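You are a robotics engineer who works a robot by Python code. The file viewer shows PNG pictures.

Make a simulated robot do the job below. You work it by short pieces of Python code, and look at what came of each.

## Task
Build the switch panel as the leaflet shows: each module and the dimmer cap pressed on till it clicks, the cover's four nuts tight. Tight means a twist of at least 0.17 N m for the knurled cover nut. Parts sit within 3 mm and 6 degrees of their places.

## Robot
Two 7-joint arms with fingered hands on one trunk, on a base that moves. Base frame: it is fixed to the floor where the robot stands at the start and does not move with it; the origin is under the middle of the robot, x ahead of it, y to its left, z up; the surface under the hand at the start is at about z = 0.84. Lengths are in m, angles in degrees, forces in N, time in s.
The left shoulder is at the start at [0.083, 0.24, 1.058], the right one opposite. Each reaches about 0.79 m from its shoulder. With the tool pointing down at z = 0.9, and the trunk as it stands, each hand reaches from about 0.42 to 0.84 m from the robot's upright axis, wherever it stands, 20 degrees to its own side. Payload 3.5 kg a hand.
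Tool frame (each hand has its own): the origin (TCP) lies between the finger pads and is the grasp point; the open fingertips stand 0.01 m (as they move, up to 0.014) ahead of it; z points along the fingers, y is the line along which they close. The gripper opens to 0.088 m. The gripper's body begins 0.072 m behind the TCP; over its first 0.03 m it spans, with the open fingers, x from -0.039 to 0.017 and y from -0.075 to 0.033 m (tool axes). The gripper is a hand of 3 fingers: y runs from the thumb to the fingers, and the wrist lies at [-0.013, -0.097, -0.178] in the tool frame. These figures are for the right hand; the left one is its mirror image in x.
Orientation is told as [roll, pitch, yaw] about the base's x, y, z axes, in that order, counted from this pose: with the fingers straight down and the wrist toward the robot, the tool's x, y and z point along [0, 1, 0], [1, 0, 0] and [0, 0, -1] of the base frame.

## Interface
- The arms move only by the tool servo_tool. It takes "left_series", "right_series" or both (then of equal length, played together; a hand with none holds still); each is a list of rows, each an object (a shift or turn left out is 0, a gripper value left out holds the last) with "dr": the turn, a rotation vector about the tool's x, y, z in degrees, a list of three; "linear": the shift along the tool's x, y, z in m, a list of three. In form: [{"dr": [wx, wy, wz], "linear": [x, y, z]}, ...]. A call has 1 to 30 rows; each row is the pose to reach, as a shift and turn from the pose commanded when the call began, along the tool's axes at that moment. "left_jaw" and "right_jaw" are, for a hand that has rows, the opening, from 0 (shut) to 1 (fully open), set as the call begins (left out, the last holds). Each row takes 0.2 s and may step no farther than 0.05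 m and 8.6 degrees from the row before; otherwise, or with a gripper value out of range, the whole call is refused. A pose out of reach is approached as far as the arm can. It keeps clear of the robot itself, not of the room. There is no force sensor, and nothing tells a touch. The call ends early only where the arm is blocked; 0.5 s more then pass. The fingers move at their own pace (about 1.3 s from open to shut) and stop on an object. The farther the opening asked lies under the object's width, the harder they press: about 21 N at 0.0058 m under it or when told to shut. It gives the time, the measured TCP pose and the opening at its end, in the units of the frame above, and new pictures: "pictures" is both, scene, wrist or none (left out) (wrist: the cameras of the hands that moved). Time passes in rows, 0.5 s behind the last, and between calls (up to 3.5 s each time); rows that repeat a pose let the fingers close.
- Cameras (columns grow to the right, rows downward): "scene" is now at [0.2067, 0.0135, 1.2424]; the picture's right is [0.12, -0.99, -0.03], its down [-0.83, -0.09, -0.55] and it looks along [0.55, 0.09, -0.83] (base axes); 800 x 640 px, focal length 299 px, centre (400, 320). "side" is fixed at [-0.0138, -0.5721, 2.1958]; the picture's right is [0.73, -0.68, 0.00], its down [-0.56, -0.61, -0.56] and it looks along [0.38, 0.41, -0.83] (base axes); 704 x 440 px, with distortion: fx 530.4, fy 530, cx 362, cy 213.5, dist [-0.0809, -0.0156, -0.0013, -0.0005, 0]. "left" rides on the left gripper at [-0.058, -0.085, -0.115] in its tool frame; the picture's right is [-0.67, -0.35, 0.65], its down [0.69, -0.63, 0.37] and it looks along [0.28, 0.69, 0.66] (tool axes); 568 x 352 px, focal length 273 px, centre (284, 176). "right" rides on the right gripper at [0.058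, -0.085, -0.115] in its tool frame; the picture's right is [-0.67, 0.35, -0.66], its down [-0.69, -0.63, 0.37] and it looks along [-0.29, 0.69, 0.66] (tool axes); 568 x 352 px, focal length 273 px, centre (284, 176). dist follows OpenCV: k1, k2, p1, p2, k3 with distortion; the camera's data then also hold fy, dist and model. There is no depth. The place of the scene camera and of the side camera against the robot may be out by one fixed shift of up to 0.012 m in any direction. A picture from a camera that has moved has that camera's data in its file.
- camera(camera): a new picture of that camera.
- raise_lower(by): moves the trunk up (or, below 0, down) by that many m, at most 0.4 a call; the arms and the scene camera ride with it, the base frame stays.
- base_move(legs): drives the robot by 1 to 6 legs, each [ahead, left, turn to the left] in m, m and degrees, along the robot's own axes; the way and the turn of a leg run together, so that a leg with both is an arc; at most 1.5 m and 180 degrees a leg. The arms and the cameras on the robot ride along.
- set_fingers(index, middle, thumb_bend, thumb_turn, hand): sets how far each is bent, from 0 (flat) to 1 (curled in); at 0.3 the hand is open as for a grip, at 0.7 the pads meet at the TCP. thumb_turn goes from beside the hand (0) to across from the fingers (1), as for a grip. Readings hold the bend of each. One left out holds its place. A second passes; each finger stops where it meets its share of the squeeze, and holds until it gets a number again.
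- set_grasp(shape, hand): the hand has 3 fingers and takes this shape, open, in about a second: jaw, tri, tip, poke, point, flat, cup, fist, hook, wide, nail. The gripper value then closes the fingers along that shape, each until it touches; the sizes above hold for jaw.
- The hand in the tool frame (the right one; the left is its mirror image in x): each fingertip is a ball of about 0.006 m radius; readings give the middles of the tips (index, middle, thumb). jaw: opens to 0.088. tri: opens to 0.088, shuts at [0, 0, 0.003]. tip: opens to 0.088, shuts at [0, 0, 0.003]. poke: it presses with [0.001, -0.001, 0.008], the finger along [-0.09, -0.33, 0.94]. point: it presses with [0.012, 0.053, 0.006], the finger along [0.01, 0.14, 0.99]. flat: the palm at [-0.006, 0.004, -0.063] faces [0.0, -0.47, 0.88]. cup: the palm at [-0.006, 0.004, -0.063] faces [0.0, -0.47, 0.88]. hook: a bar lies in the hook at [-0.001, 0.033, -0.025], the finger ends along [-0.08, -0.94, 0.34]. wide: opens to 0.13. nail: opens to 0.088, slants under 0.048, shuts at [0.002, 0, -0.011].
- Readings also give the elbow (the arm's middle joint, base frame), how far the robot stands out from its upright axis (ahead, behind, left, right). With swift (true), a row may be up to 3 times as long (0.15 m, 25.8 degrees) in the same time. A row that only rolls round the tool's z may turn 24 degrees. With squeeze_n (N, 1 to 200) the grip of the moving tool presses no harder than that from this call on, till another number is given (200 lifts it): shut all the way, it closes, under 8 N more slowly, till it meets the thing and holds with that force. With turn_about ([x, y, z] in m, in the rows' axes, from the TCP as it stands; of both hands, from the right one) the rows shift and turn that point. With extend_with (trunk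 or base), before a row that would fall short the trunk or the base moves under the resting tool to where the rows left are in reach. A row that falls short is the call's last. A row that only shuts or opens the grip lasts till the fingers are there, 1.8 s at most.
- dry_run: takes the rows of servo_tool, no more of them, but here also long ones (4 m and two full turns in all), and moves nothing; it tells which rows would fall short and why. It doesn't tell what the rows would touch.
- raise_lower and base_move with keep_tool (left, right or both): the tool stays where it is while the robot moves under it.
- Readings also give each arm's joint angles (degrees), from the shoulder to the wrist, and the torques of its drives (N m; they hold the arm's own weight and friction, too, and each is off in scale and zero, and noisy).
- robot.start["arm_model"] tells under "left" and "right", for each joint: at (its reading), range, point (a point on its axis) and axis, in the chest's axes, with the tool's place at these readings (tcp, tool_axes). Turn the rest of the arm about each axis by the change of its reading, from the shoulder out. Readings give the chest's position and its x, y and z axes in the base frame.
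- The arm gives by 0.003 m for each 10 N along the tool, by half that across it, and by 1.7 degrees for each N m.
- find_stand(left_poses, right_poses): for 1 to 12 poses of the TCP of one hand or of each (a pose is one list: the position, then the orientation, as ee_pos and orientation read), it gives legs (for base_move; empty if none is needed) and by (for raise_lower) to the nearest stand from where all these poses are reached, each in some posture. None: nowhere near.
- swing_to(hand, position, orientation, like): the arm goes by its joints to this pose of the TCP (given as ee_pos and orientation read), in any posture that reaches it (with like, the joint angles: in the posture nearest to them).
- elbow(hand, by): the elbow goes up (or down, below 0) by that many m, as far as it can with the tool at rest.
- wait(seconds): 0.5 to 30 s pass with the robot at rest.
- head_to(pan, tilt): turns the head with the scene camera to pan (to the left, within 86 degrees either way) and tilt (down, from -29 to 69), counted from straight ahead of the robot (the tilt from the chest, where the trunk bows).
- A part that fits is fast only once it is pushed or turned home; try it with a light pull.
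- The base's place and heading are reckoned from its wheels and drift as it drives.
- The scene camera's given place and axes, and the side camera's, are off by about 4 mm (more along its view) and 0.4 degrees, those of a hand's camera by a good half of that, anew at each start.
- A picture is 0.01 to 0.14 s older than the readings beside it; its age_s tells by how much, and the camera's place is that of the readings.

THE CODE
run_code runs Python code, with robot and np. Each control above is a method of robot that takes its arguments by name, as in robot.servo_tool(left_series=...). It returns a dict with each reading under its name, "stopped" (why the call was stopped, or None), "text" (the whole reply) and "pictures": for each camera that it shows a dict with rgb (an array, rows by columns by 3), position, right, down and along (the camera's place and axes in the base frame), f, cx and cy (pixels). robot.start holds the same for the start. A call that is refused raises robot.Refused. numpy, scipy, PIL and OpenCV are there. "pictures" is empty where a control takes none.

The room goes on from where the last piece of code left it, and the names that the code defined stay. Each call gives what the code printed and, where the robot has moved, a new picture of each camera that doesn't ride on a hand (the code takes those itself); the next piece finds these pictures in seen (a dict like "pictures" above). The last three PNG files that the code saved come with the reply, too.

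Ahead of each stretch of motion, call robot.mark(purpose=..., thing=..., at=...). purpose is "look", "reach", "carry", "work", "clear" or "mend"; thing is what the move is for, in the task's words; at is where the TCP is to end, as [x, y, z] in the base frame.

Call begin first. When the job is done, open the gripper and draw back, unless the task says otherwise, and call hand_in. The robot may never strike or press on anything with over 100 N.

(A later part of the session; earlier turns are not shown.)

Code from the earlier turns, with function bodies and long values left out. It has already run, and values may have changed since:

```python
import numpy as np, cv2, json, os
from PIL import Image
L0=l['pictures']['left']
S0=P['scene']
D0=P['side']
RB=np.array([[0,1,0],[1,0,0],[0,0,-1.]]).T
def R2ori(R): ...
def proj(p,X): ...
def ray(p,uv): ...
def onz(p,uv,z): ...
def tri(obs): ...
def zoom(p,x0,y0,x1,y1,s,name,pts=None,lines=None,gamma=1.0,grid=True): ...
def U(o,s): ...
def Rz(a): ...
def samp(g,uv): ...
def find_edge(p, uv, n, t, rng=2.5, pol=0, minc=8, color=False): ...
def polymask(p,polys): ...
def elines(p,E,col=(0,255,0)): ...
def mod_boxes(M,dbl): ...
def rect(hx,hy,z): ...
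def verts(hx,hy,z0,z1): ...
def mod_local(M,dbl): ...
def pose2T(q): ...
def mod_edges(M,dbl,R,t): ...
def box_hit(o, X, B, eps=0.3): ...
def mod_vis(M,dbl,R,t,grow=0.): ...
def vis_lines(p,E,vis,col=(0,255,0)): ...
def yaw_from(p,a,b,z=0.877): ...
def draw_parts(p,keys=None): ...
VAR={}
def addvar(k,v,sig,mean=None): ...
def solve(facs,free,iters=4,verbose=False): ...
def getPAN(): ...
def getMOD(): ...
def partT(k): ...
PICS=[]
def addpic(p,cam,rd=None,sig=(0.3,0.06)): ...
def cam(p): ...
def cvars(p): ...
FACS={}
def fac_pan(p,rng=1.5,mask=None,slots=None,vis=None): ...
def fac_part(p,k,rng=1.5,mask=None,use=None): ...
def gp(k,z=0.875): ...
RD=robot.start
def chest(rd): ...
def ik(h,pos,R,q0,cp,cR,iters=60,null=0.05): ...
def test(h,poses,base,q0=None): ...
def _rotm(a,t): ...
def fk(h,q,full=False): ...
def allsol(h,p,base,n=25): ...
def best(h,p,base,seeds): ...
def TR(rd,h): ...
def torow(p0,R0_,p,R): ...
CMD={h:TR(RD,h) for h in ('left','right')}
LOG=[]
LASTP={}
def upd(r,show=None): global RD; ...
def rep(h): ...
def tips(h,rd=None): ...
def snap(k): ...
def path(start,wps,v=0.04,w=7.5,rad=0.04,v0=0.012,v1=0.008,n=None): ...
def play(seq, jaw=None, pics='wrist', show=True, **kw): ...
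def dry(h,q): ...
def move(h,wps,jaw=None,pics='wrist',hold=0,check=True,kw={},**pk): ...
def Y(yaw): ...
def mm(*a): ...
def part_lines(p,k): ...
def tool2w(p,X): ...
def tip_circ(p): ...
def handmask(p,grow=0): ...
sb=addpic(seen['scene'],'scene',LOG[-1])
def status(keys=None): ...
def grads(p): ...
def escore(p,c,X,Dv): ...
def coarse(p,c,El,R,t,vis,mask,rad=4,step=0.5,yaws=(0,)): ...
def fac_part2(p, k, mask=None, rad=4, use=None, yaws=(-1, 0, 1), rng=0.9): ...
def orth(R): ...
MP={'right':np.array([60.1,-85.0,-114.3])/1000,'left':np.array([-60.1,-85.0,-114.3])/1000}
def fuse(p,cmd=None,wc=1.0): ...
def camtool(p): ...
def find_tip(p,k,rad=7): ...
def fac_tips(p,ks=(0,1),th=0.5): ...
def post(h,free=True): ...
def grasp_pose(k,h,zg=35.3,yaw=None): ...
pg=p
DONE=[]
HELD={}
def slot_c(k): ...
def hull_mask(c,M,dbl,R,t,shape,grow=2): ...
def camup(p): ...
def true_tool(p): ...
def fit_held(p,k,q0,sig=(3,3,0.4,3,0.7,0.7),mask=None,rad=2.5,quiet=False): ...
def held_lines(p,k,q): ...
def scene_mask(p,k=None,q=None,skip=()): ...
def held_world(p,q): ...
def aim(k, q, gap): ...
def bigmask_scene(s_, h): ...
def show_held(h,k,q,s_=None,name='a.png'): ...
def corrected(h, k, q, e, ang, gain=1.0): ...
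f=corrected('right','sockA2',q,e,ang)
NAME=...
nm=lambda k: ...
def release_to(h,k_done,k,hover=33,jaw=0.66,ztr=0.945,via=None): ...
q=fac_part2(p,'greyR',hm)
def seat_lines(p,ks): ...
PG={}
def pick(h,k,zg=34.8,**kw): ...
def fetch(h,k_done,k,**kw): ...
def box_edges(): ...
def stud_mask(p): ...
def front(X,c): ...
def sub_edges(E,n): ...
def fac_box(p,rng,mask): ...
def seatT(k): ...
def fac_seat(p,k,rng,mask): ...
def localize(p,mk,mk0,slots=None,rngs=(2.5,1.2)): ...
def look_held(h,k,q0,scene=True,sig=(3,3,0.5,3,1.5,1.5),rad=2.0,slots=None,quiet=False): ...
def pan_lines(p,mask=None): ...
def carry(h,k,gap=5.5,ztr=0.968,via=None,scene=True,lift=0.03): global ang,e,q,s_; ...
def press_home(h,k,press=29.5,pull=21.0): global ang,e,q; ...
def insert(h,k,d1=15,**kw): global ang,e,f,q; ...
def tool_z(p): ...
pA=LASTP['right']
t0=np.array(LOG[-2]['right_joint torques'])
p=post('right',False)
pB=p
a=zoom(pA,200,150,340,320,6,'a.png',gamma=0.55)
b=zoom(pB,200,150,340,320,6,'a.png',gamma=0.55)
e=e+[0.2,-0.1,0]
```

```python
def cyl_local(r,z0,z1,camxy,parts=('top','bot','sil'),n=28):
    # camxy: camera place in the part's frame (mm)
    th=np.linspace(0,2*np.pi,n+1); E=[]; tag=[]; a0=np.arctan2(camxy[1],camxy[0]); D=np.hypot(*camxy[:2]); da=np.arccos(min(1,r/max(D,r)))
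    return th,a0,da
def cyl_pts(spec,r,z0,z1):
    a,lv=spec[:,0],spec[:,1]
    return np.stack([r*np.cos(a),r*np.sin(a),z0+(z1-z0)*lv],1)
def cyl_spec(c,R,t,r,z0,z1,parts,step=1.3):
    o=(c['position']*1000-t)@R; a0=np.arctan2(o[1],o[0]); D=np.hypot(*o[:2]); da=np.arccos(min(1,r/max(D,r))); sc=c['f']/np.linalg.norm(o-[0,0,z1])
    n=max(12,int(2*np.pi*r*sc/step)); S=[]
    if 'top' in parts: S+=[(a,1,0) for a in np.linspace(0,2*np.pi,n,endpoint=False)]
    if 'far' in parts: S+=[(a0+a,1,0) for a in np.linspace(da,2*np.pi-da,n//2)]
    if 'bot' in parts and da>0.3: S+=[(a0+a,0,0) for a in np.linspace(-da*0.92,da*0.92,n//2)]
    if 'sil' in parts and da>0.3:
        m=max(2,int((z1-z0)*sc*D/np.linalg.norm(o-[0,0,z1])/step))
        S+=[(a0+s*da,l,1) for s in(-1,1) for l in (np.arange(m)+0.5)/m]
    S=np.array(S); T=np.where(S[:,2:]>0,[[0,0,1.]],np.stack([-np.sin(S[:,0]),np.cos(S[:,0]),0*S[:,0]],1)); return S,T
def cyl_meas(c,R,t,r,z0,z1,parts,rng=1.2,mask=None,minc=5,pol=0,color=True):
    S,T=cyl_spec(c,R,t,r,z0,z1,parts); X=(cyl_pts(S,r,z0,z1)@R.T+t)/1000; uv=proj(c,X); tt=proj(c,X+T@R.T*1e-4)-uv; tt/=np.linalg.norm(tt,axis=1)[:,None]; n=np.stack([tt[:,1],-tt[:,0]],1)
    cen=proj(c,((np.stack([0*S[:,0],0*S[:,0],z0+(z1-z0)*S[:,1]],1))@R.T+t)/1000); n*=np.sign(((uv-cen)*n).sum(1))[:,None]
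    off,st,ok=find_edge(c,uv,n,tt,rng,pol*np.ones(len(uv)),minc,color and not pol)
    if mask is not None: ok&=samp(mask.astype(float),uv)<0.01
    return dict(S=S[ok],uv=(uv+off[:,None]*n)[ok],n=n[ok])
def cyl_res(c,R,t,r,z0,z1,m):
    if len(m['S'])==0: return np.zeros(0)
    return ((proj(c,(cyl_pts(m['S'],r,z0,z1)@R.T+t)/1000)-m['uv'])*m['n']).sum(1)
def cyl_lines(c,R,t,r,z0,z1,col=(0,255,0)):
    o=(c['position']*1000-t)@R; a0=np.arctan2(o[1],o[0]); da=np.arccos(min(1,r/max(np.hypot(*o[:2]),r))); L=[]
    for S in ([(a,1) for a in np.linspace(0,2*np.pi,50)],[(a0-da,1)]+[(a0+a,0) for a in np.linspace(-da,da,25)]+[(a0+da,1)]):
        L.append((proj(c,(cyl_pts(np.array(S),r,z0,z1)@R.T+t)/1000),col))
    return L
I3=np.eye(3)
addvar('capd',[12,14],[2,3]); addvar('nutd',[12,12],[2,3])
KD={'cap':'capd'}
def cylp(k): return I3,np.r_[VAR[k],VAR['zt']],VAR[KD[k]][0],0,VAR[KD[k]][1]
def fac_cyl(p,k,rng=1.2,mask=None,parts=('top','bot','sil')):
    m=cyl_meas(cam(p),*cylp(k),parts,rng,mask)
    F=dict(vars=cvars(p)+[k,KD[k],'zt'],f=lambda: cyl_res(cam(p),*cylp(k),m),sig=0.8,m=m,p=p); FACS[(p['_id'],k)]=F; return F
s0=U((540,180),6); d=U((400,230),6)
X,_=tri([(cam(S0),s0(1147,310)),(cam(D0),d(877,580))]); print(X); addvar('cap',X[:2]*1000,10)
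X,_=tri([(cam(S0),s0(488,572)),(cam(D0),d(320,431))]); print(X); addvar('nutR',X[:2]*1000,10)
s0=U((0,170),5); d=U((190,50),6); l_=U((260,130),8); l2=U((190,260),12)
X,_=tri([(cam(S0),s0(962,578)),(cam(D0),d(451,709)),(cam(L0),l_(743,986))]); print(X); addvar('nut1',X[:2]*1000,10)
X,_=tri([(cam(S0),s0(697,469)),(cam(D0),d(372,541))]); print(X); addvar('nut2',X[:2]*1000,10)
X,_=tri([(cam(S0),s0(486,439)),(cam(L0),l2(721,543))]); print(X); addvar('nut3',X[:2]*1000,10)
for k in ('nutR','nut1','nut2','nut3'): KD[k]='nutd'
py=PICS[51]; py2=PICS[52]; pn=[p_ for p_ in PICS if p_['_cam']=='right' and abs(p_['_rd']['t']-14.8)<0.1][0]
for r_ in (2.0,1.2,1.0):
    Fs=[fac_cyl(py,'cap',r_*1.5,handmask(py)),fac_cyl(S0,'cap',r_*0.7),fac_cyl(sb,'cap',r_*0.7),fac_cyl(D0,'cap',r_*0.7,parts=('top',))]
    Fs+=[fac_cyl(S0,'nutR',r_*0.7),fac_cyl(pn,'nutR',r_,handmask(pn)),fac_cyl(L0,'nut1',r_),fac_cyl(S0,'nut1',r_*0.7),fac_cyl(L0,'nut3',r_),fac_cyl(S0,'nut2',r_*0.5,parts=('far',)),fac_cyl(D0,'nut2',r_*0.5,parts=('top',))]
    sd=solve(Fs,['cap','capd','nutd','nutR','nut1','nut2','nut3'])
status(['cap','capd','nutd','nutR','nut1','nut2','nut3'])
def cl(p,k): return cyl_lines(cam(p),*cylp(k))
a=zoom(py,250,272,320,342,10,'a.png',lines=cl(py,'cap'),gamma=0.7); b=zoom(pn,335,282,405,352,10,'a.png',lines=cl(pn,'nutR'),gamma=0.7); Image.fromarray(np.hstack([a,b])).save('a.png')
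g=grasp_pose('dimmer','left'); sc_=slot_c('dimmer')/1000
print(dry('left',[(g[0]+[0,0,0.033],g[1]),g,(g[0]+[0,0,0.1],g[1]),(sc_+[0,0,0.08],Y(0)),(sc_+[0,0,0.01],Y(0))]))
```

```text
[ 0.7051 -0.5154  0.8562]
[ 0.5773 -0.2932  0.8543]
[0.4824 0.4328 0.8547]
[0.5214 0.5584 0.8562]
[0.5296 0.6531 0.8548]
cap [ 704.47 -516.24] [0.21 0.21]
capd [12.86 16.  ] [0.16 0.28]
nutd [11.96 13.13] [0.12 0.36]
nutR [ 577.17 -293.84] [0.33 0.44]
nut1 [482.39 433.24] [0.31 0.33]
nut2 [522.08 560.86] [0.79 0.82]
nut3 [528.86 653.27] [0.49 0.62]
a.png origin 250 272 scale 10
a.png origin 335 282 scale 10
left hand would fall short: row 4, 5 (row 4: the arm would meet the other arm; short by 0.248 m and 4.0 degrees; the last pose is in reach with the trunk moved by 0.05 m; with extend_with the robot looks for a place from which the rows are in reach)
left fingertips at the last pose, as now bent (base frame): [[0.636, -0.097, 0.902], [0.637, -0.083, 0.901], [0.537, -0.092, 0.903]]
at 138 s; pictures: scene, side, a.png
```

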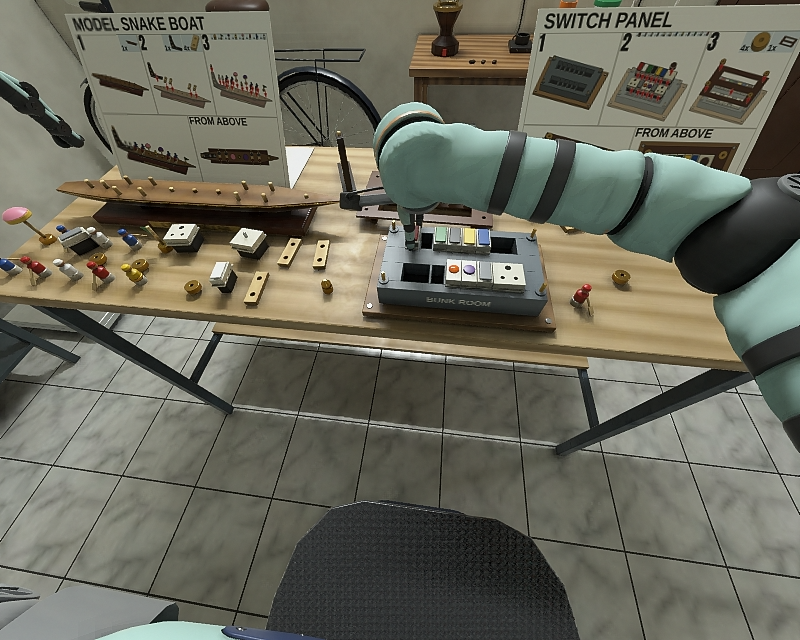

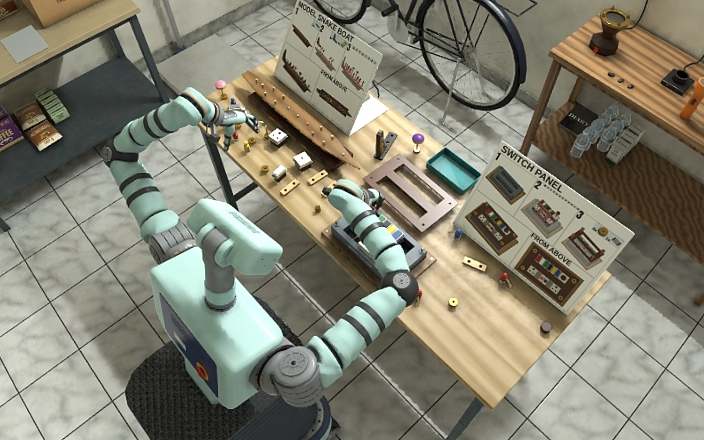

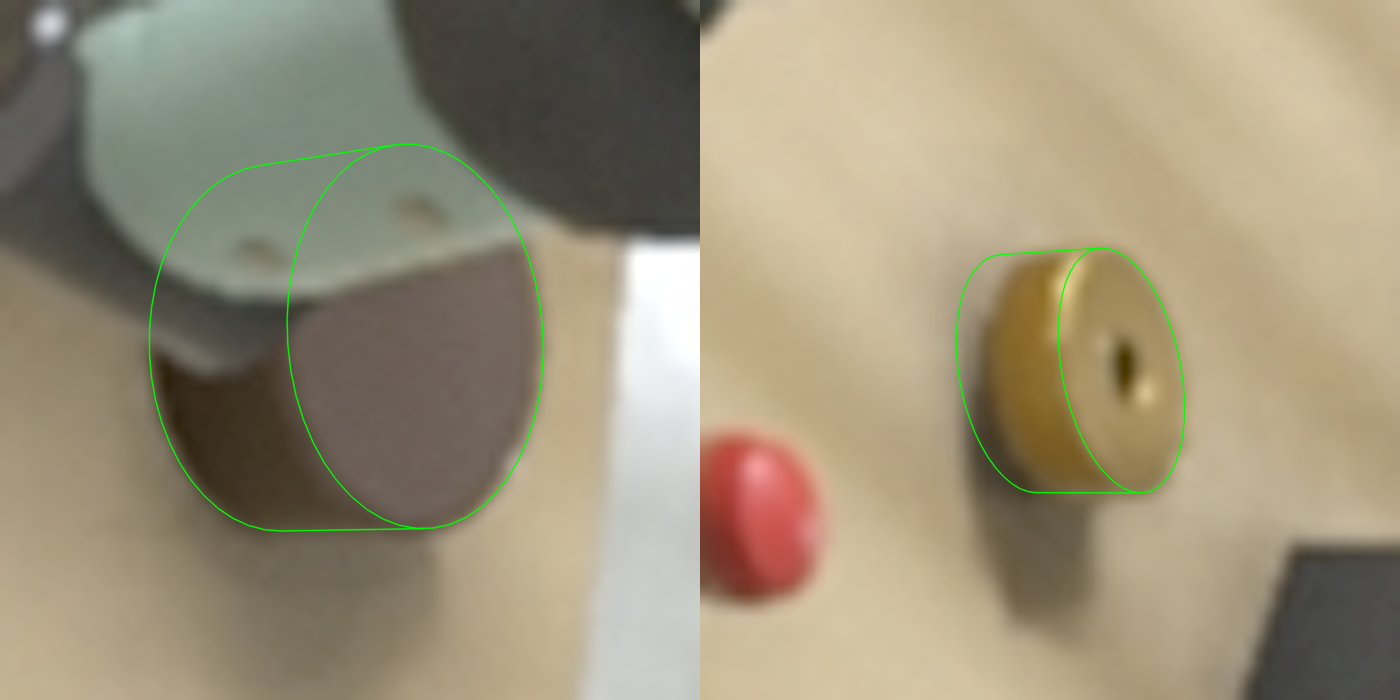

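```python
def pad(q,n,front=False): return ([q[0]]*(n-len(q))+q) if front else (q+[q[-1]]*(n-len(q)))
def both(qs,jaw=None,check=True,**kw):
    n=max(len(x) for x in qs.values()); qs={h:pad(x,n) for h,x in qs.items()}
    if check:
        t=robot.dry_run(**{h+'_series':[torow(*CMD[h],p,R) for p,R in x] for h,x in qs.items()})['text']
        if not t.startswith('every row'): raise RuntimeError(t)
    return play(qs,jaw,**kw)
def cyl_grasp(k,h,zg,yaw,off=None):
    R=Y(yaw); o=np.array([-2.0 if h=='right' else 2.0,-1.2]) if off is None else off
    return (np.r_[VAR[k],VAR['zt'][0]+zg]-R@np.r_[o,0])/1000,R
NAME['cap']='dimmer cap'
c=CMD['right']; gc=cyl_grasp('cap','right',13,-20)
qr=[c,c]+path(c,[(np.r_[c[0][:2],0.948],Y(0)),(np.r_[gc[0][:2],0.948],gc[1]),(gc[0]+[0,0,0.04],gc[1])],v=0.047,rad=0.03)
g=grasp_pose('dimmer','left')
ql=path(CMD['left'],[(g[0]+[0,0,0.08],g[1]),(g[0]+[0,0,0.04],g[1])],v=0.04,rad=0.05,n=len(qr))
robot.mark(purpose='reach',thing='dimmer module',at=list(g[0]))
both({'right':qr,'left':ql},jaw={'right':0.64,'left':0.66}); DONE.append('red')
pr=post('right'); pl=post('left'); print(tips('left').round(1).tolist())
q=fac_part2(pl,'dimmer',handmask(pl),rad=5); fac_tips(pl,th=0.6); fac_tips(pr,th=0.7)
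zoom(pl,200,150,420,330,6,'a.png',lines=part_lines(pl,'dimmer')+tip_circ(pl),gamma=0.9);
zoom(pr,170,150,340,330,5,'b.png',lines=cl(pr,'cap'),gamma=0.8);
```

```text
t143.2 right [ 705.3 -515.   894.5] [ -0.1   0.1 -19.9] err [-1.  -0.2  0.4] [-0.1  0.1  0.1] w 58.4 q [ 79  65 -48  45  88 -70  38]
t143.2 left [583.9 361.7 918.5] [ 0.  -0.2 -7.9] err [-2.3 -1.6  2.1] [-0.  -0.2 -0.1] w 59.7 q [-36 137  32  94 119 -30  29]
[[-5.5, 35.3, 4.3], [9.3, 35.7, 3.3], [0.3, -36.3, 2.9]]
dimmer score 0.74 alone [586.64 366.65 839.91  -7.82] was [585.69 365.43  -7.79] n 247 rms 0.35
tip 82 0 0.55 5.0 [ 0.25 -0.75]
tip 82 1 0.54 5.2 [ 1.25 -1.5 ]
tip 81 0 0.81 5.2 [0.75 0.  ]
tip 81 1 0.83 5.2 [0.5  1.75]
a.png origin 200 150 scale 6
b.png origin 170 150 scale 5
at 143 s; pictures: scene, side, a.png, b.png
```

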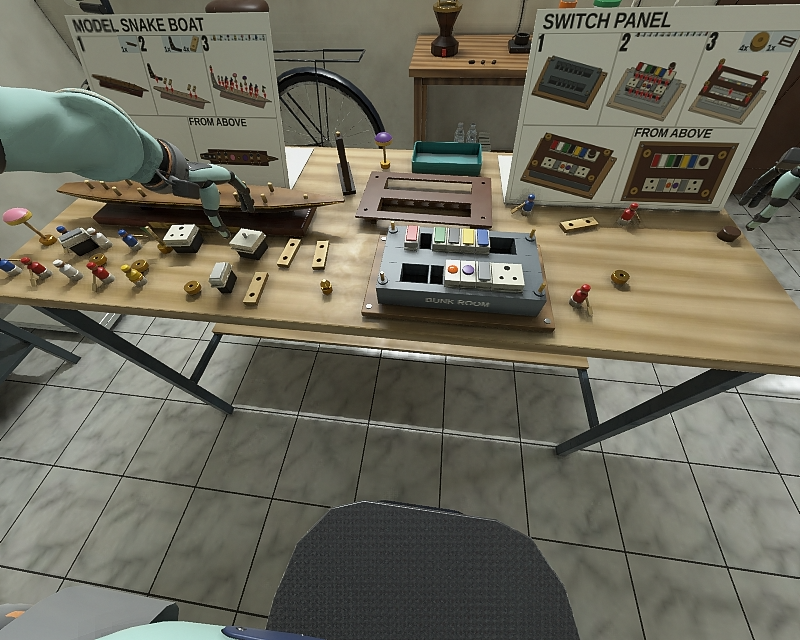

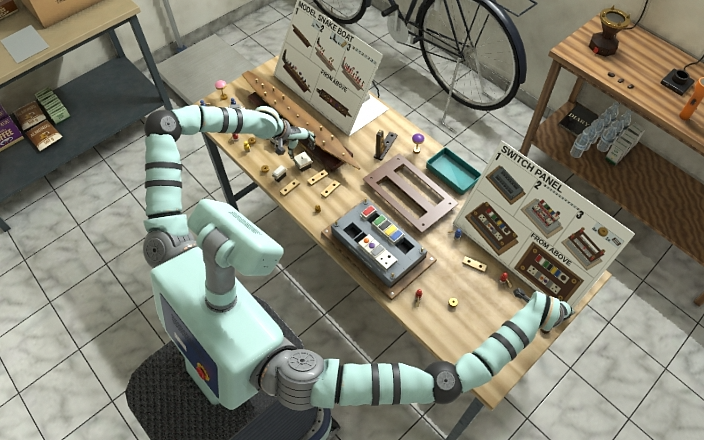

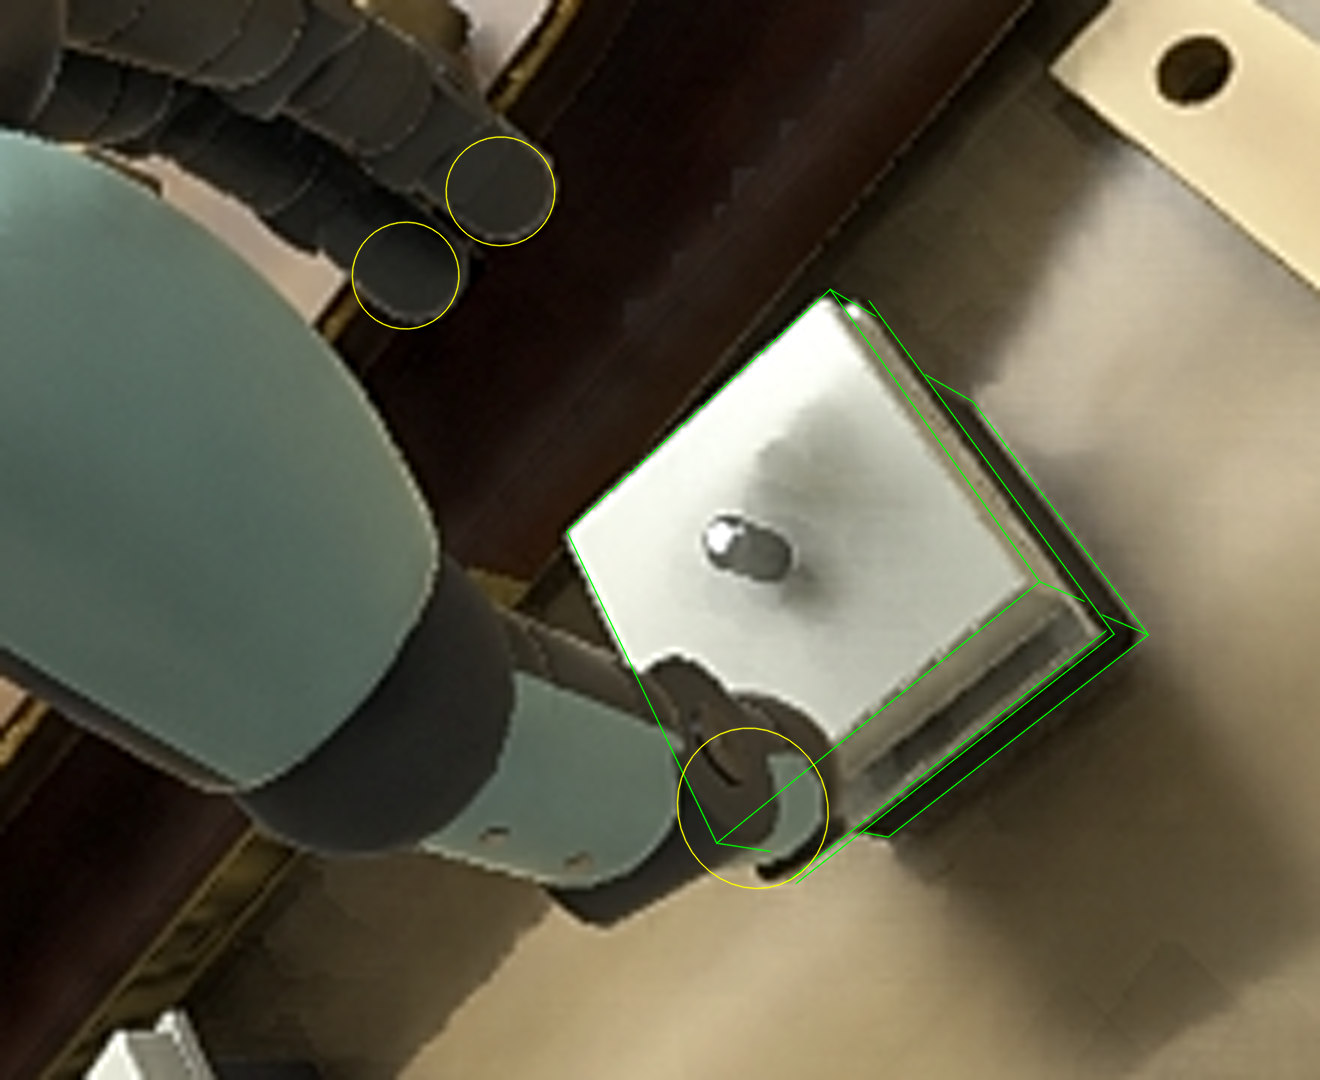

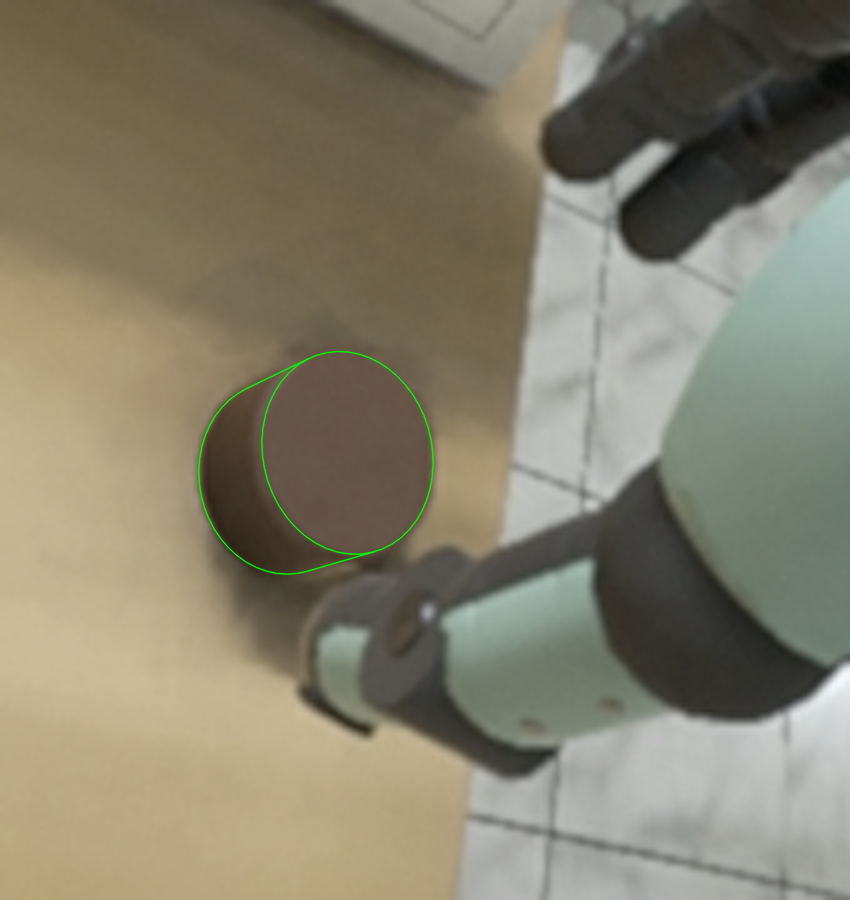

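```python
Lp=np.array([l['left_ee_pos'] for l in LOG[:-1]]); Lo=np.array([l['left_orientation'] for l in LOG[:-1]]); print(Lp.mean(0),Lp.std(0),Lo.mean(0),robot.start['left_ee_pos'])
s0=U((0,170),5); d=U((190,50),6)
for a,b in (((1322,126),(803,553)),((1183,119),(736,497)),((705,95),(511,308))): print('peg top',*tri([(cam(S0),s0(*a)),(cam(D0),d(*b))]))
X=onz(cam(S0),s0(1330,163),0.88)
for z in (0.885,0.89,0.895,0.9):
    print(z,onz(cam(S0),s0(1330,163),z),'edge',onz(cam(S0),s0(1350,190),z),onz(cam(S0),s0(900,168),z),onz(cam(S0),s0(500,148),z), onz(cam(pl),(200+505/6,150+95/6),z))
g=grasp_pose('dimmer','left'); sc_=slot_c('dimmer')/1000
print(dry('left',[g,(g[0]+[0,0,0.1],g[1]),(sc_+[0,0,0.08],Y(0)),(sc_+[0,0,0.01],Y(0))]))
print(RD['left_elbow'])
```

```text
[0.3984 0.3664 1.1138] [0.0007 0.001  0.0005] [-0.0767  0.0983  0.    ] [0.3982, 0.3681, 1.1138]
peg top [0.6615 0.3458 0.9143] [array([0.1, 0. ]), array([-0., -0.])]
peg top [0.6607 0.4004 0.9149] [array([0.1, 0. ]), array([-0., -0.])]
peg top [0.6591 0.5968 0.9162] [array([-0.1,  0. ]), array([0., 0.])]
0.885 [0.6798 0.3624 0.885 ] edge [0.6638 0.3479 0.885 ] [0.6624 0.5383 0.885 ] [0.6613 0.7175 0.885 ] [0.6614 0.3522 0.885 ]
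0.89 [0.673  0.3576 0.89  ] edge [0.6572 0.3433 0.89  ] [0.6558 0.531  0.89  ] [0.6548 0.7077 0.89  ] [0.6557 0.3509 0.89  ]
0.895 [0.6662 0.3528 0.895 ] edge [0.6506 0.3387 0.895 ] [0.6492 0.5237 0.895 ] [0.6482 0.698  0.895 ] [0.6499 0.3497 0.895 ]
0.9 [0.6594 0.348  0.9   ] edge [0.644  0.3341 0.9   ] [0.6427 0.5165 0.9   ] [0.6417 0.6882 0.9   ] [0.6441 0.3485 0.9   ]
left hand would fall short: row 3, 4 (row 3: joint 1, 2 at its end (1 is at the shoulder); short by 0.277 m and 5.0 degrees; another posture of the arm reaches the last pose; with extend_with the robot looks for a place from which the rows are in reach)
left fingertips at the last pose, as now bent (base frame): [[0.622, -0.097, 0.9], [0.622, -0.083, 0.901], [0.551, -0.092, 0.901]]
[0.2312, 0.448, 1.2196]
at 143 s; pictures: scene, side
```

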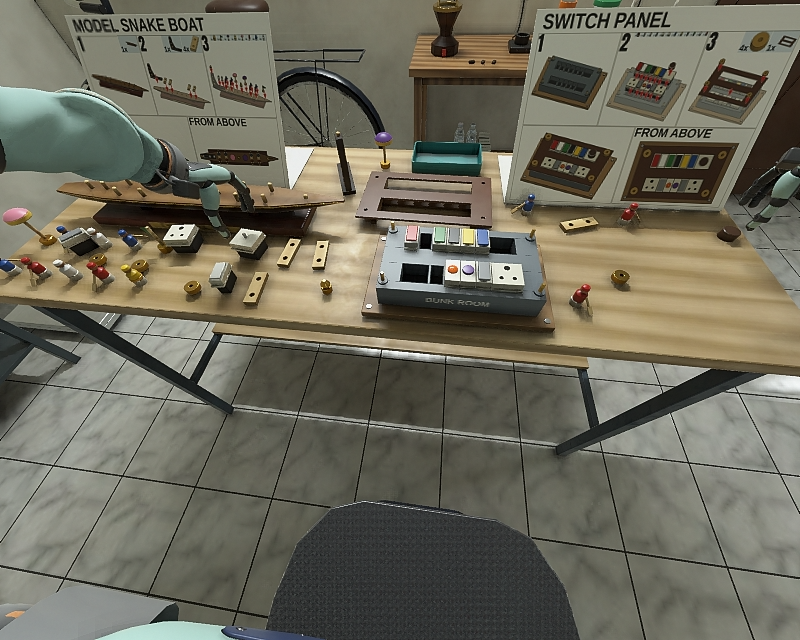

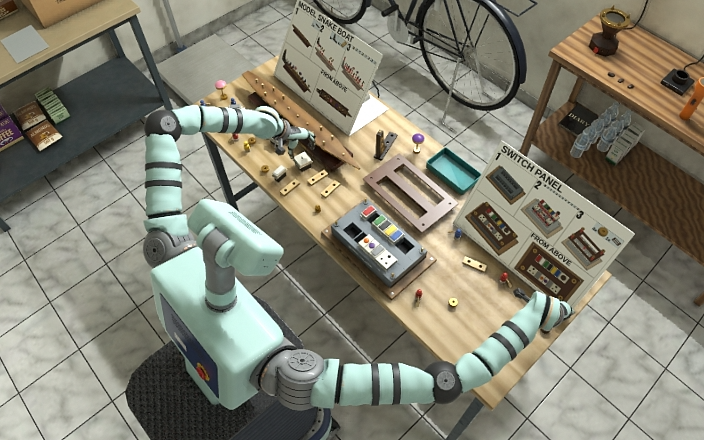

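```python
c=camtool(pg)
for nme,uv,xp in (('DIP',(768,228),0.0115),('PIP',(915,120),0.015),('MCP',(1150,45),0.019),('back1',(735,245),0.006),('back2',(790,200),0.007),('back3',(870,135),0.009),('back4',(930,95),0.009),('back5',(1050,45),0.011)):
    u=np.array([170+uv[0]/6,120+uv[1]/6]); d_=ray(c,u); X=c['position']+d_*(xp-c['position'][0])/d_[0]; print(nme,(X*1000).round(1))
robot.mark(purpose='reach',thing='dimmer module',at=list(g[0]))
r=robot.elbow(hand='left',by=-0.2); upd(r,'left'); print(RD['left_elbow'])
print(dry('left',[g,(g[0]+[0,0,0.1],g[1]),(sc_+[0,0,0.08],Y(0)),(sc_+[0,0,0.01],Y(0))]))
```

```text
DIP [ 11.5  40.3 -10.2]
PIP [ 15.   35.4 -34.9]
MCP [ 19.   12.5 -66.8]
back1 [ 6.  56.1  7.7]
back2 [ 7.  56.9 -2.2]
back3 [  9.   55.8 -16.7]
back4 [  9.   56.7 -25. ]
back5 [ 11.   45.2 -44.7]
t144.4 left [585.8 360.8 917.1] [ 0.1 -0.1 -7.9] err [-0.4 -2.5  0.7] [ 0.1 -0.1 -0.1] w 59.7 q [-58 130  63  94 107 -44  38]
[0.2232, 0.4775, 1.1752]
left hand would fall short: row 3, 4 (row 3: joint 1, 2 at its end (1 is at the shoulder); short by 0.277 m and 5.0 degrees; another posture of the arm reaches the last pose; with extend_with the robot looks for a place from which the rows are in reach)
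left fingertips at the last pose, as now bent (base frame): [[0.622, -0.097, 0.9], [0.622, -0.083, 0.901], [0.551, -0.092, 0.901]]
at 144 s; pictures: scene, side
```

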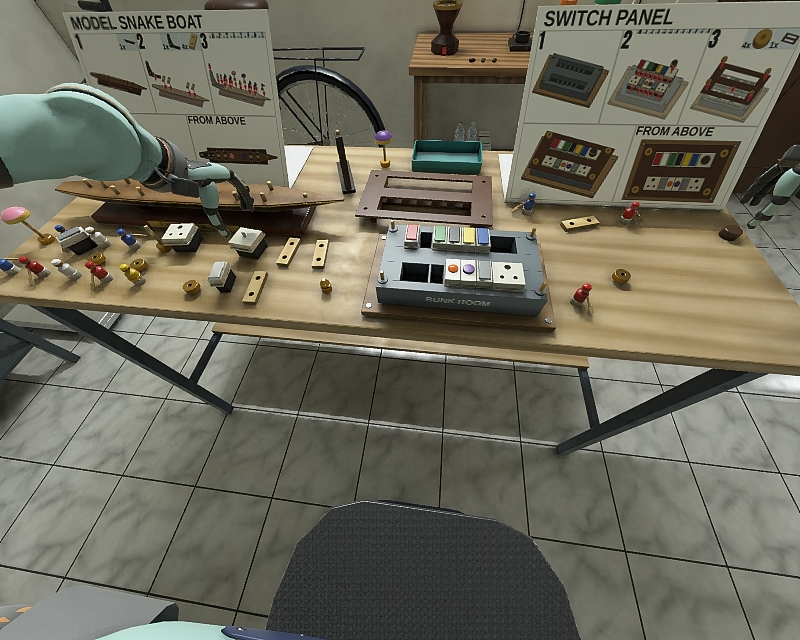

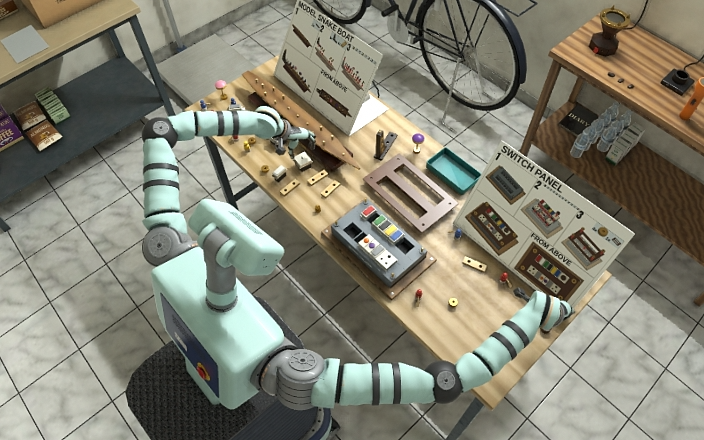

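```python
cp,cR=chest(RD)
def simswing(h,q0,q1):
    for t in np.linspace(0,1,9):
        P_,Rt,pts,_=fk(h,q0+(q1-q0)*t,True); print(round(t,2),(cR@P_+cp).round(3),R2ori(cR@Rt).round(0),(cR@pts[3]+cp).round(2))
A=np.array([0.575,0.36,1.0]); B=np.array([0.58,-0.06,1.0])
qa,er,_,_=ik('left',A,Y(-7),RD['left_joint angles'],cp,cR,null=0.01); print(qa,er)
qb,er,mg,_=ik('left',B,Y(0),[107,21,-78,76,86,-96,111],cp,cR,null=0.01); print(qb,er,mg); simswing('left',qa,qb)
B2=np.array([0.575,0.2,1.0]); qb2,er,mg,_=ik('left',B2,Y(0),[70,60,-40,100,88,-100,90],cp,cR,null=0.01); print(qb2,er,mg); simswing('left',qa,qb2)
```

```text
[-40.581  128.1739  56.0037  92.4206 119.4581 -55.4794  36.1465] 2.1592942095892869e-16
[ 116.0131   30.0588  -73.6594   83.4562  100.3161 -104.338   111.8783] 5.009328880704456e-16 53.05877204973232
0.0 [0.575 0.36  1.   ] [ 0. -0. -7.] [0.21 0.47 1.2 ]
0.12 [0.549 0.463 1.029] [-5. -3. 11.] [0.15 0.5  1.18]
0.25 [0.528 0.515 1.006] [-16.  -0.  24.] [0.13 0.53 1.13]
0.38 [0.539 0.501 0.953] [-26.   8.  29.] [0.15 0.54 1.07]
0.5 [0.577 0.42  0.91 ] [-33.  16.  26.] [0.2  0.52 1.02]
0.62 [0.615 0.293 0.901] [-35.  21.  17.] [0.28 0.47 1.  ]
0.75 [0.627 0.151 0.922] [-29.  21.   9.] [0.35 0.4  1.02]
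0.88 [0.609 0.028 0.959] [-16.  14.   4.] [0.4  0.32 1.08]
1.0 [ 0.58 -0.06  1.  ] [ 0. -0. -0.] [0.4  0.23 1.15]
[  85.3518   66.9113  -44.3186  109.3791  100.4232 -109.0757   92.3525] 3.549101650648795e-16 34.620872914743615
0.0 [0.575 0.36  1.   ] [ 0. -0. -7.] [0.21 0.47 1.2 ]
0.12 [0.55  0.422 1.024] [ 0. -1.  3.] [0.17 0.49 1.2 ]
0.25 [0.526 0.462 1.024] [-2. -1. 11.] [0.14 0.51 1.17]
0.38 [0.514 0.474 1.006] [-6.  1. 16.] [0.14 0.53 1.14]
0.5 [0.518 0.457 0.982] [-10.   4.  18.] [0.15 0.53 1.1 ]
0.62 [0.533 0.413 0.964] [-12.   6.  16.] [0.18 0.53 1.07]
0.75 [0.554 0.349 0.96 ] [-11.   7.  12.] [0.23 0.51 1.05]
0.88 [0.569 0.275 0.973] [-7.  5.  6.] [0.28 0.48 1.06]
1.0 [0.575 0.2   1.   ] [ 0. -0. -0.] [0.33 0.44 1.08]
at 144 s; pictures: none, as the robot has not moved
```

```python
CMD['left']=(CMD['left'][0]+[0.0002,-0.0017,0],CMD['left'][1]); fuse(pl,CMD['left'])
p=snap('left'); p=post('left'); q=fac_part2(p,'dimmer',handmask(p),rad=4); q=fac_part2(pl,'dimmer',handmask(pl),rad=4); fac_tips(p,th=0.5)
sd=solve(list(FACS.values()),list(VAR),iters=2); status(['cal_left','cal_right','pan','zt','dimmer','sockB','white','greyL'])
def pick(h,k,zg=34.0,jaw=None):
    p=LASTP[h]; solve([FACS[(p['_id'],k)]],[k]); g=grasp_pose(k,h,zg)
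    robot.mark(purpose='reach',thing=nm(k),at=list(g[0]))
    move(h,[g],v=0.013,v0=0.01,v1=0.004,jaw=jaw)
    p=post(h); q=fac_part2(p,k,handmask(p),rad=3); PG[h]=p
    x0=170 if h=='right' else 568-380; zoom(p,x0,120,x0+210,330,5,'c.png',lines=part_lines(p,k)+tip_circ(p))
    if np.linalg.norm(q[:2]-VAR[k][:2])>2.5 or abs(RD[h+'_ee_pos'][2]-g[0][2])>0.0032: raise RuntimeError('not as expected')
    R,t=true_tool(p); tm=np.r_[q[:2],0.5*(q[2]+VAR['zt'][0])]; q0=np.r_[R.T@(tm-t),q[3]-R2ori(R@RB)[2],0,0]
    play({h:[g]},jaw=0.0); p=post(h); print(tips(h).round(1).tolist(),RD[h+'_bend'])
    HELD[h]=fit_held(p,k,q0,sig=(2,2,0.4,2,0.5,0.5))
pick('left','dimmer',zg=34.2,jaw=0.62)
p=LASTP['left']; zoom(p,188,120,398,330,5,'a.png',lines=held_lines(p,'dimmer',HELD['left']));
```

```text
dimmer score 0.74 alone [587.12 365.51 839.81  -7.78] was [585.69 365.43  -7.79] n 247 rms 0.35
dimmer score 0.75 alone [586.71 366.08 839.91  -7.82] was [585.69 365.43  -7.79] n 247 rms 0.35
tip 83 0 0.56 5.0 [ 0.25 -0.75]
tip 83 1 0.54 5.2 [ 1.25 -1.75]
cal_left [-0.09  1.44 -4.06  0.01 -0.15  0.2 ] [0.48 0.47 0.6  0.11 0.11 0.09]
cal_right [-1.45  3.54  1.05  0.03  0.26  0.14] [0.18 0.19 0.46 0.03 0.03 0.03]
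pan [551.62 -21.44 891.84   0.04] [0.35 0.22 0.38 0.03]
zt [840.64] [0.39]
dimmer [586.22 365.98  -7.81] [0.48 0.35 0.18]
sockB [589.58 501.75   6.96] [0.54 0.48 0.45]
white [500.84 378.14   9.03] [0.47 0.36 0.48]
greyL [562.16 708.99 -35.2 ] [0.63 0.77 0.94]
t145.5 left [584.7 363.4 878.3] [ 0.   0.  -7.8] err [-2.1 -0.5  3.5] [ 0.  0. -0.] w 55.1 q [-58 132  56  94 102 -35  38]
dimmer score 0.70 alone [586.81 365.91 840.22  -7.76] was [586.27 365.96  -7.77] n 190 rms 0.31
c.png origin 188 120 scale 5
Traceback (most recent call last):
  File "code57", line 15, in <module>
    pick('left','dimmer',zg=34.2,jaw=0.62)
    ~~~~^^^^^^^^^^^^^^^^^^^^^^^^^^^^^^^^^^
  File "code57", line 11, in pick
    if np.linalg.norm(q[:2]-VAR[k][:2])>2.5 or abs(RD[h+'_ee_pos'][2]-g[0][2])>0.0032: raise RuntimeError('not as expected')
                                                                                       ^^^^^^^^^^^^^^^^^^^^^^^^^^^^^^^^^^^^^
RuntimeError: not as expected
at 145 s; pictures: scene, side, c.png
```

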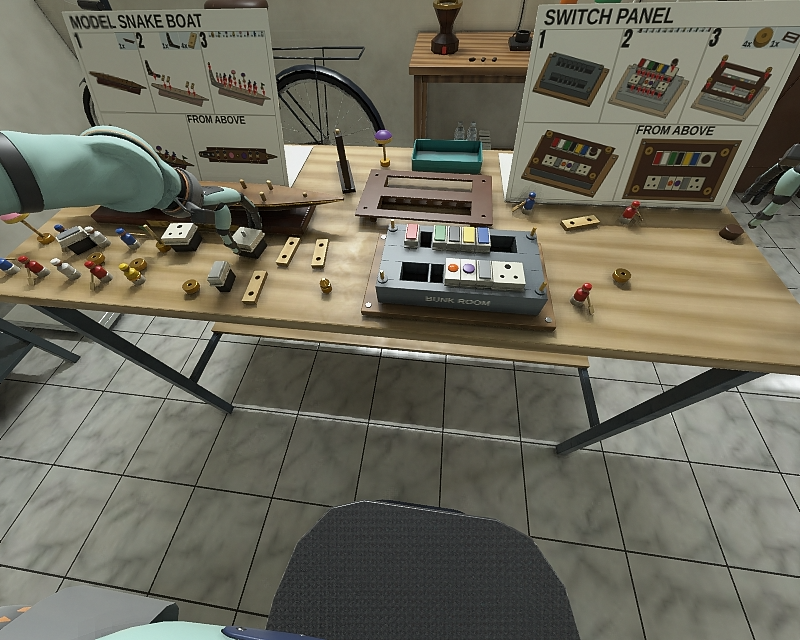

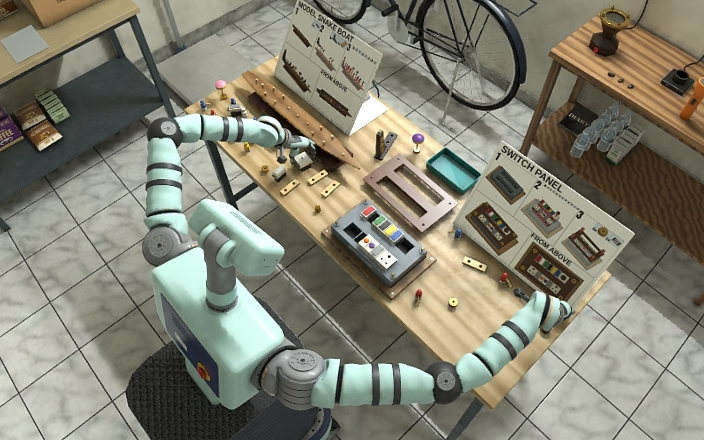

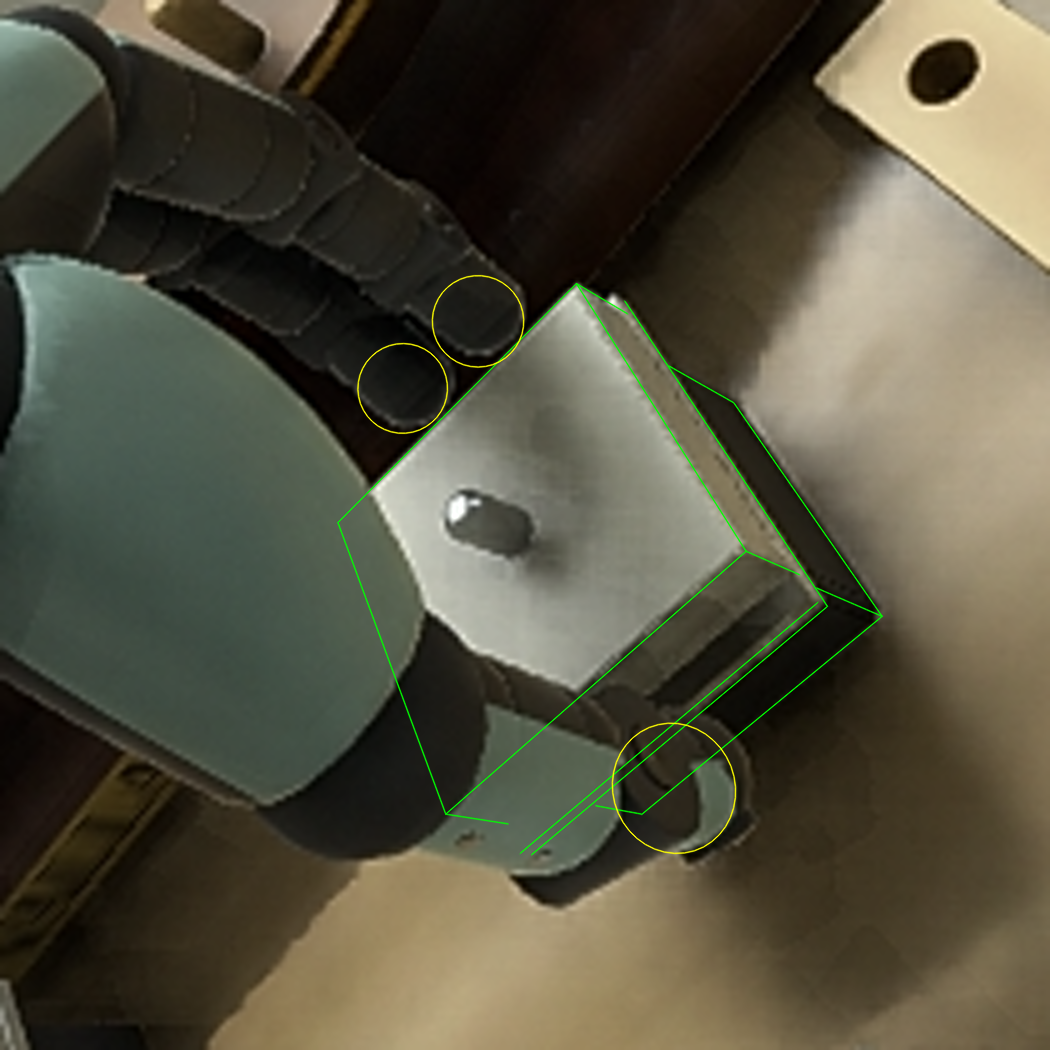

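```python
for l in LOG[-3:]: print(l['t'],l['left_joint torques'],l['left_ee_pos'])
p=PG['left']
for p_ in (pl,PICS[83],p):
    t,R=p_['_cmd']; print('cam-in-cmd',((p_['_raw'][0]-R@MP['left']-t)*1000).round(1),'reading',((np.array(p_['_rd']['left_ee_pos'])-t)*1000).round(1))
qq=fit_held(p,'dimmer',np.array([0,2,-36.,0,0,0]),sig=(3,3,3,2,0.3,0.3),rad=3)
```

```text
143.2 [8.05, 1.68, 3.92, -3.68, 0.0, 0.27, 0.06] [0.5839, 0.3617, 0.9185]
144.4 [8.38, -1.45, 4.65, -2.09, -0.15, 0.34, 0.07] [0.5858, 0.3608, 0.9171]
145.5 [7.77, -0.68, 4.57, -2.71, -0.18, 0.33, 0.16] [0.5847, 0.3634, 0.8783]
cam-in-cmd [-2.9  2.7  2. ] reading [-2.5  0.1  2.1]
cam-in-cmd [-1.1  0.8  1.8] reading [-0.6 -0.8  0.7]
cam-in-cmd [-2.1  0.2  2.6] reading [-2.1 -0.5  3.5]
held dimmer [  0.9    2.14 -36.53   0.07  -0.33   0.17] score 0.70 n 193 rms 0.25
at 145 s; pictures: none, as the robot has not moved
```

```python
c=CMD['left']; g=(c[0]+Rz(-7.8)@np.array([1.5,0,-2.1])/1000,c[1])
robot.mark(purpose='reach',thing='dimmer module',at=list(g[0]))
play({'left':[g]}); p=post('left',False); qq=fit_held(p,'dimmer',np.array([-0.6,2,-34.6,0,0,0]),sig=(3,3,1.0,2,0.3,0.3),rad=2)
play({'left':[g]},jaw=0.0); p=post('left',False); print(tips('left').round(1).tolist(),RD['left_bend'])
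HELD['left']=fit_held(p,'dimmer',qq,sig=(2,2,0.4,2,0.5,0.5))
zoom(p,188,120,398,330,5,'a.png',lines=held_lines(p,'dimmer',HELD['left']));
robot.mark(purpose='carry',thing='dimmer module',at=list(slot_c('dimmer')/1000+[0,0,0.011]))
c=CMD['left']; move('left',[(c[0]+[0,0,0.05],c[1]),(np.array([0.56,0.35,1.03]),Y(-5))],v=0.04,rad=0.025,v1=0.015)
p=post('left'); q=fit_held(p,'dimmer',HELD['left'],sig=(2,2,0.5,2,1.5,1.5))
qa=np.array(RD['left_joint angles']); cp,cR=chest(RD)
B2=np.array([0.56,0.15,1.03]); qb2,er,mg,_=ik('left',B2,Y(0),[70,60,-40,100,88,-100,90],cp,cR,null=0.0); print(qb2,er,mg); simswing('left',qa,qb2)
```

```text
t146.1 left [586.4 362.9 875. ] [ 0.   0.  -7.9] err [-1.9 -0.8  2.3] [ 0.   0.  -0.1] w 55.1 q [-56 133  53  93 103 -33  38]
held dimmer [ -0.22   1.96 -33.95   0.08  -0.35   0.11] score 0.71 n 199 rms 0.29
t147.4 left [586.4 362.8 874.7] [ 0.   0.  -7.8] err [-1.9 -0.9  2. ] [ 0.  0. -0.] w 39.4 q [-56 133  53  93 103 -33  38]
[[-4.9, 23.7, 2.9], [8.6, 24.0, 2.7], [-0.6, -28.5, 2.2]] [0.54, 0.54, 0.51, 1.0]
held dimmer [ -1.61   1.92 -34.05   0.22  -0.5    0.52] score 0.72 n 197 rms 0.27
a.png origin 188 120 scale 5
t149.3 left [ 557.9  350.  1031.5] [-0.1  0.  -5.1] err [-2.1  0.   1.5] [-0.1  0.  -0.1] w 32.7 q [-32 126  54  97 120 -63  44]
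held dimmer [ -2.43   1.07 -34.13   0.74  -1.37   1.28] score 0.68 n 219 rms 0.31
[  91.7744   59.3081  -44.2936  109.2135  106.6529 -121.1313  104.2561] 1.7487790394354338e-16 34.78645156232702
0.0 [0.555 0.349 1.036] [-0. -0. -5.] [0.19 0.48 1.21]
0.12 [0.531 0.411 1.051] [-2. -1.  6.] [0.16 0.5  1.19]
0.25 [0.511 0.447 1.043] [-6.  0. 14.] [0.14 0.52 1.16]
0.38 [0.505 0.452 1.02 ] [-11.   3.  19.] [0.14 0.53 1.12]
0.5 [0.515 0.426 0.995] [-14.   7.  19.] [0.16 0.53 1.08]
0.62 [0.533 0.374 0.981] [-16.   9.  16.] [0.21 0.52 1.05]
0.75 [0.551 0.304 0.982] [-14.   9.  11.] [0.26 0.49 1.05]
0.88 [0.562 0.226 1.   ] [-9.  6.  6.] [0.31 0.45 1.06]
1.0 [0.56 0.15 1.03] [-0. -0. -0.] [0.36 0.4  1.09]
at 149 s; pictures: scene, side, a.png
```

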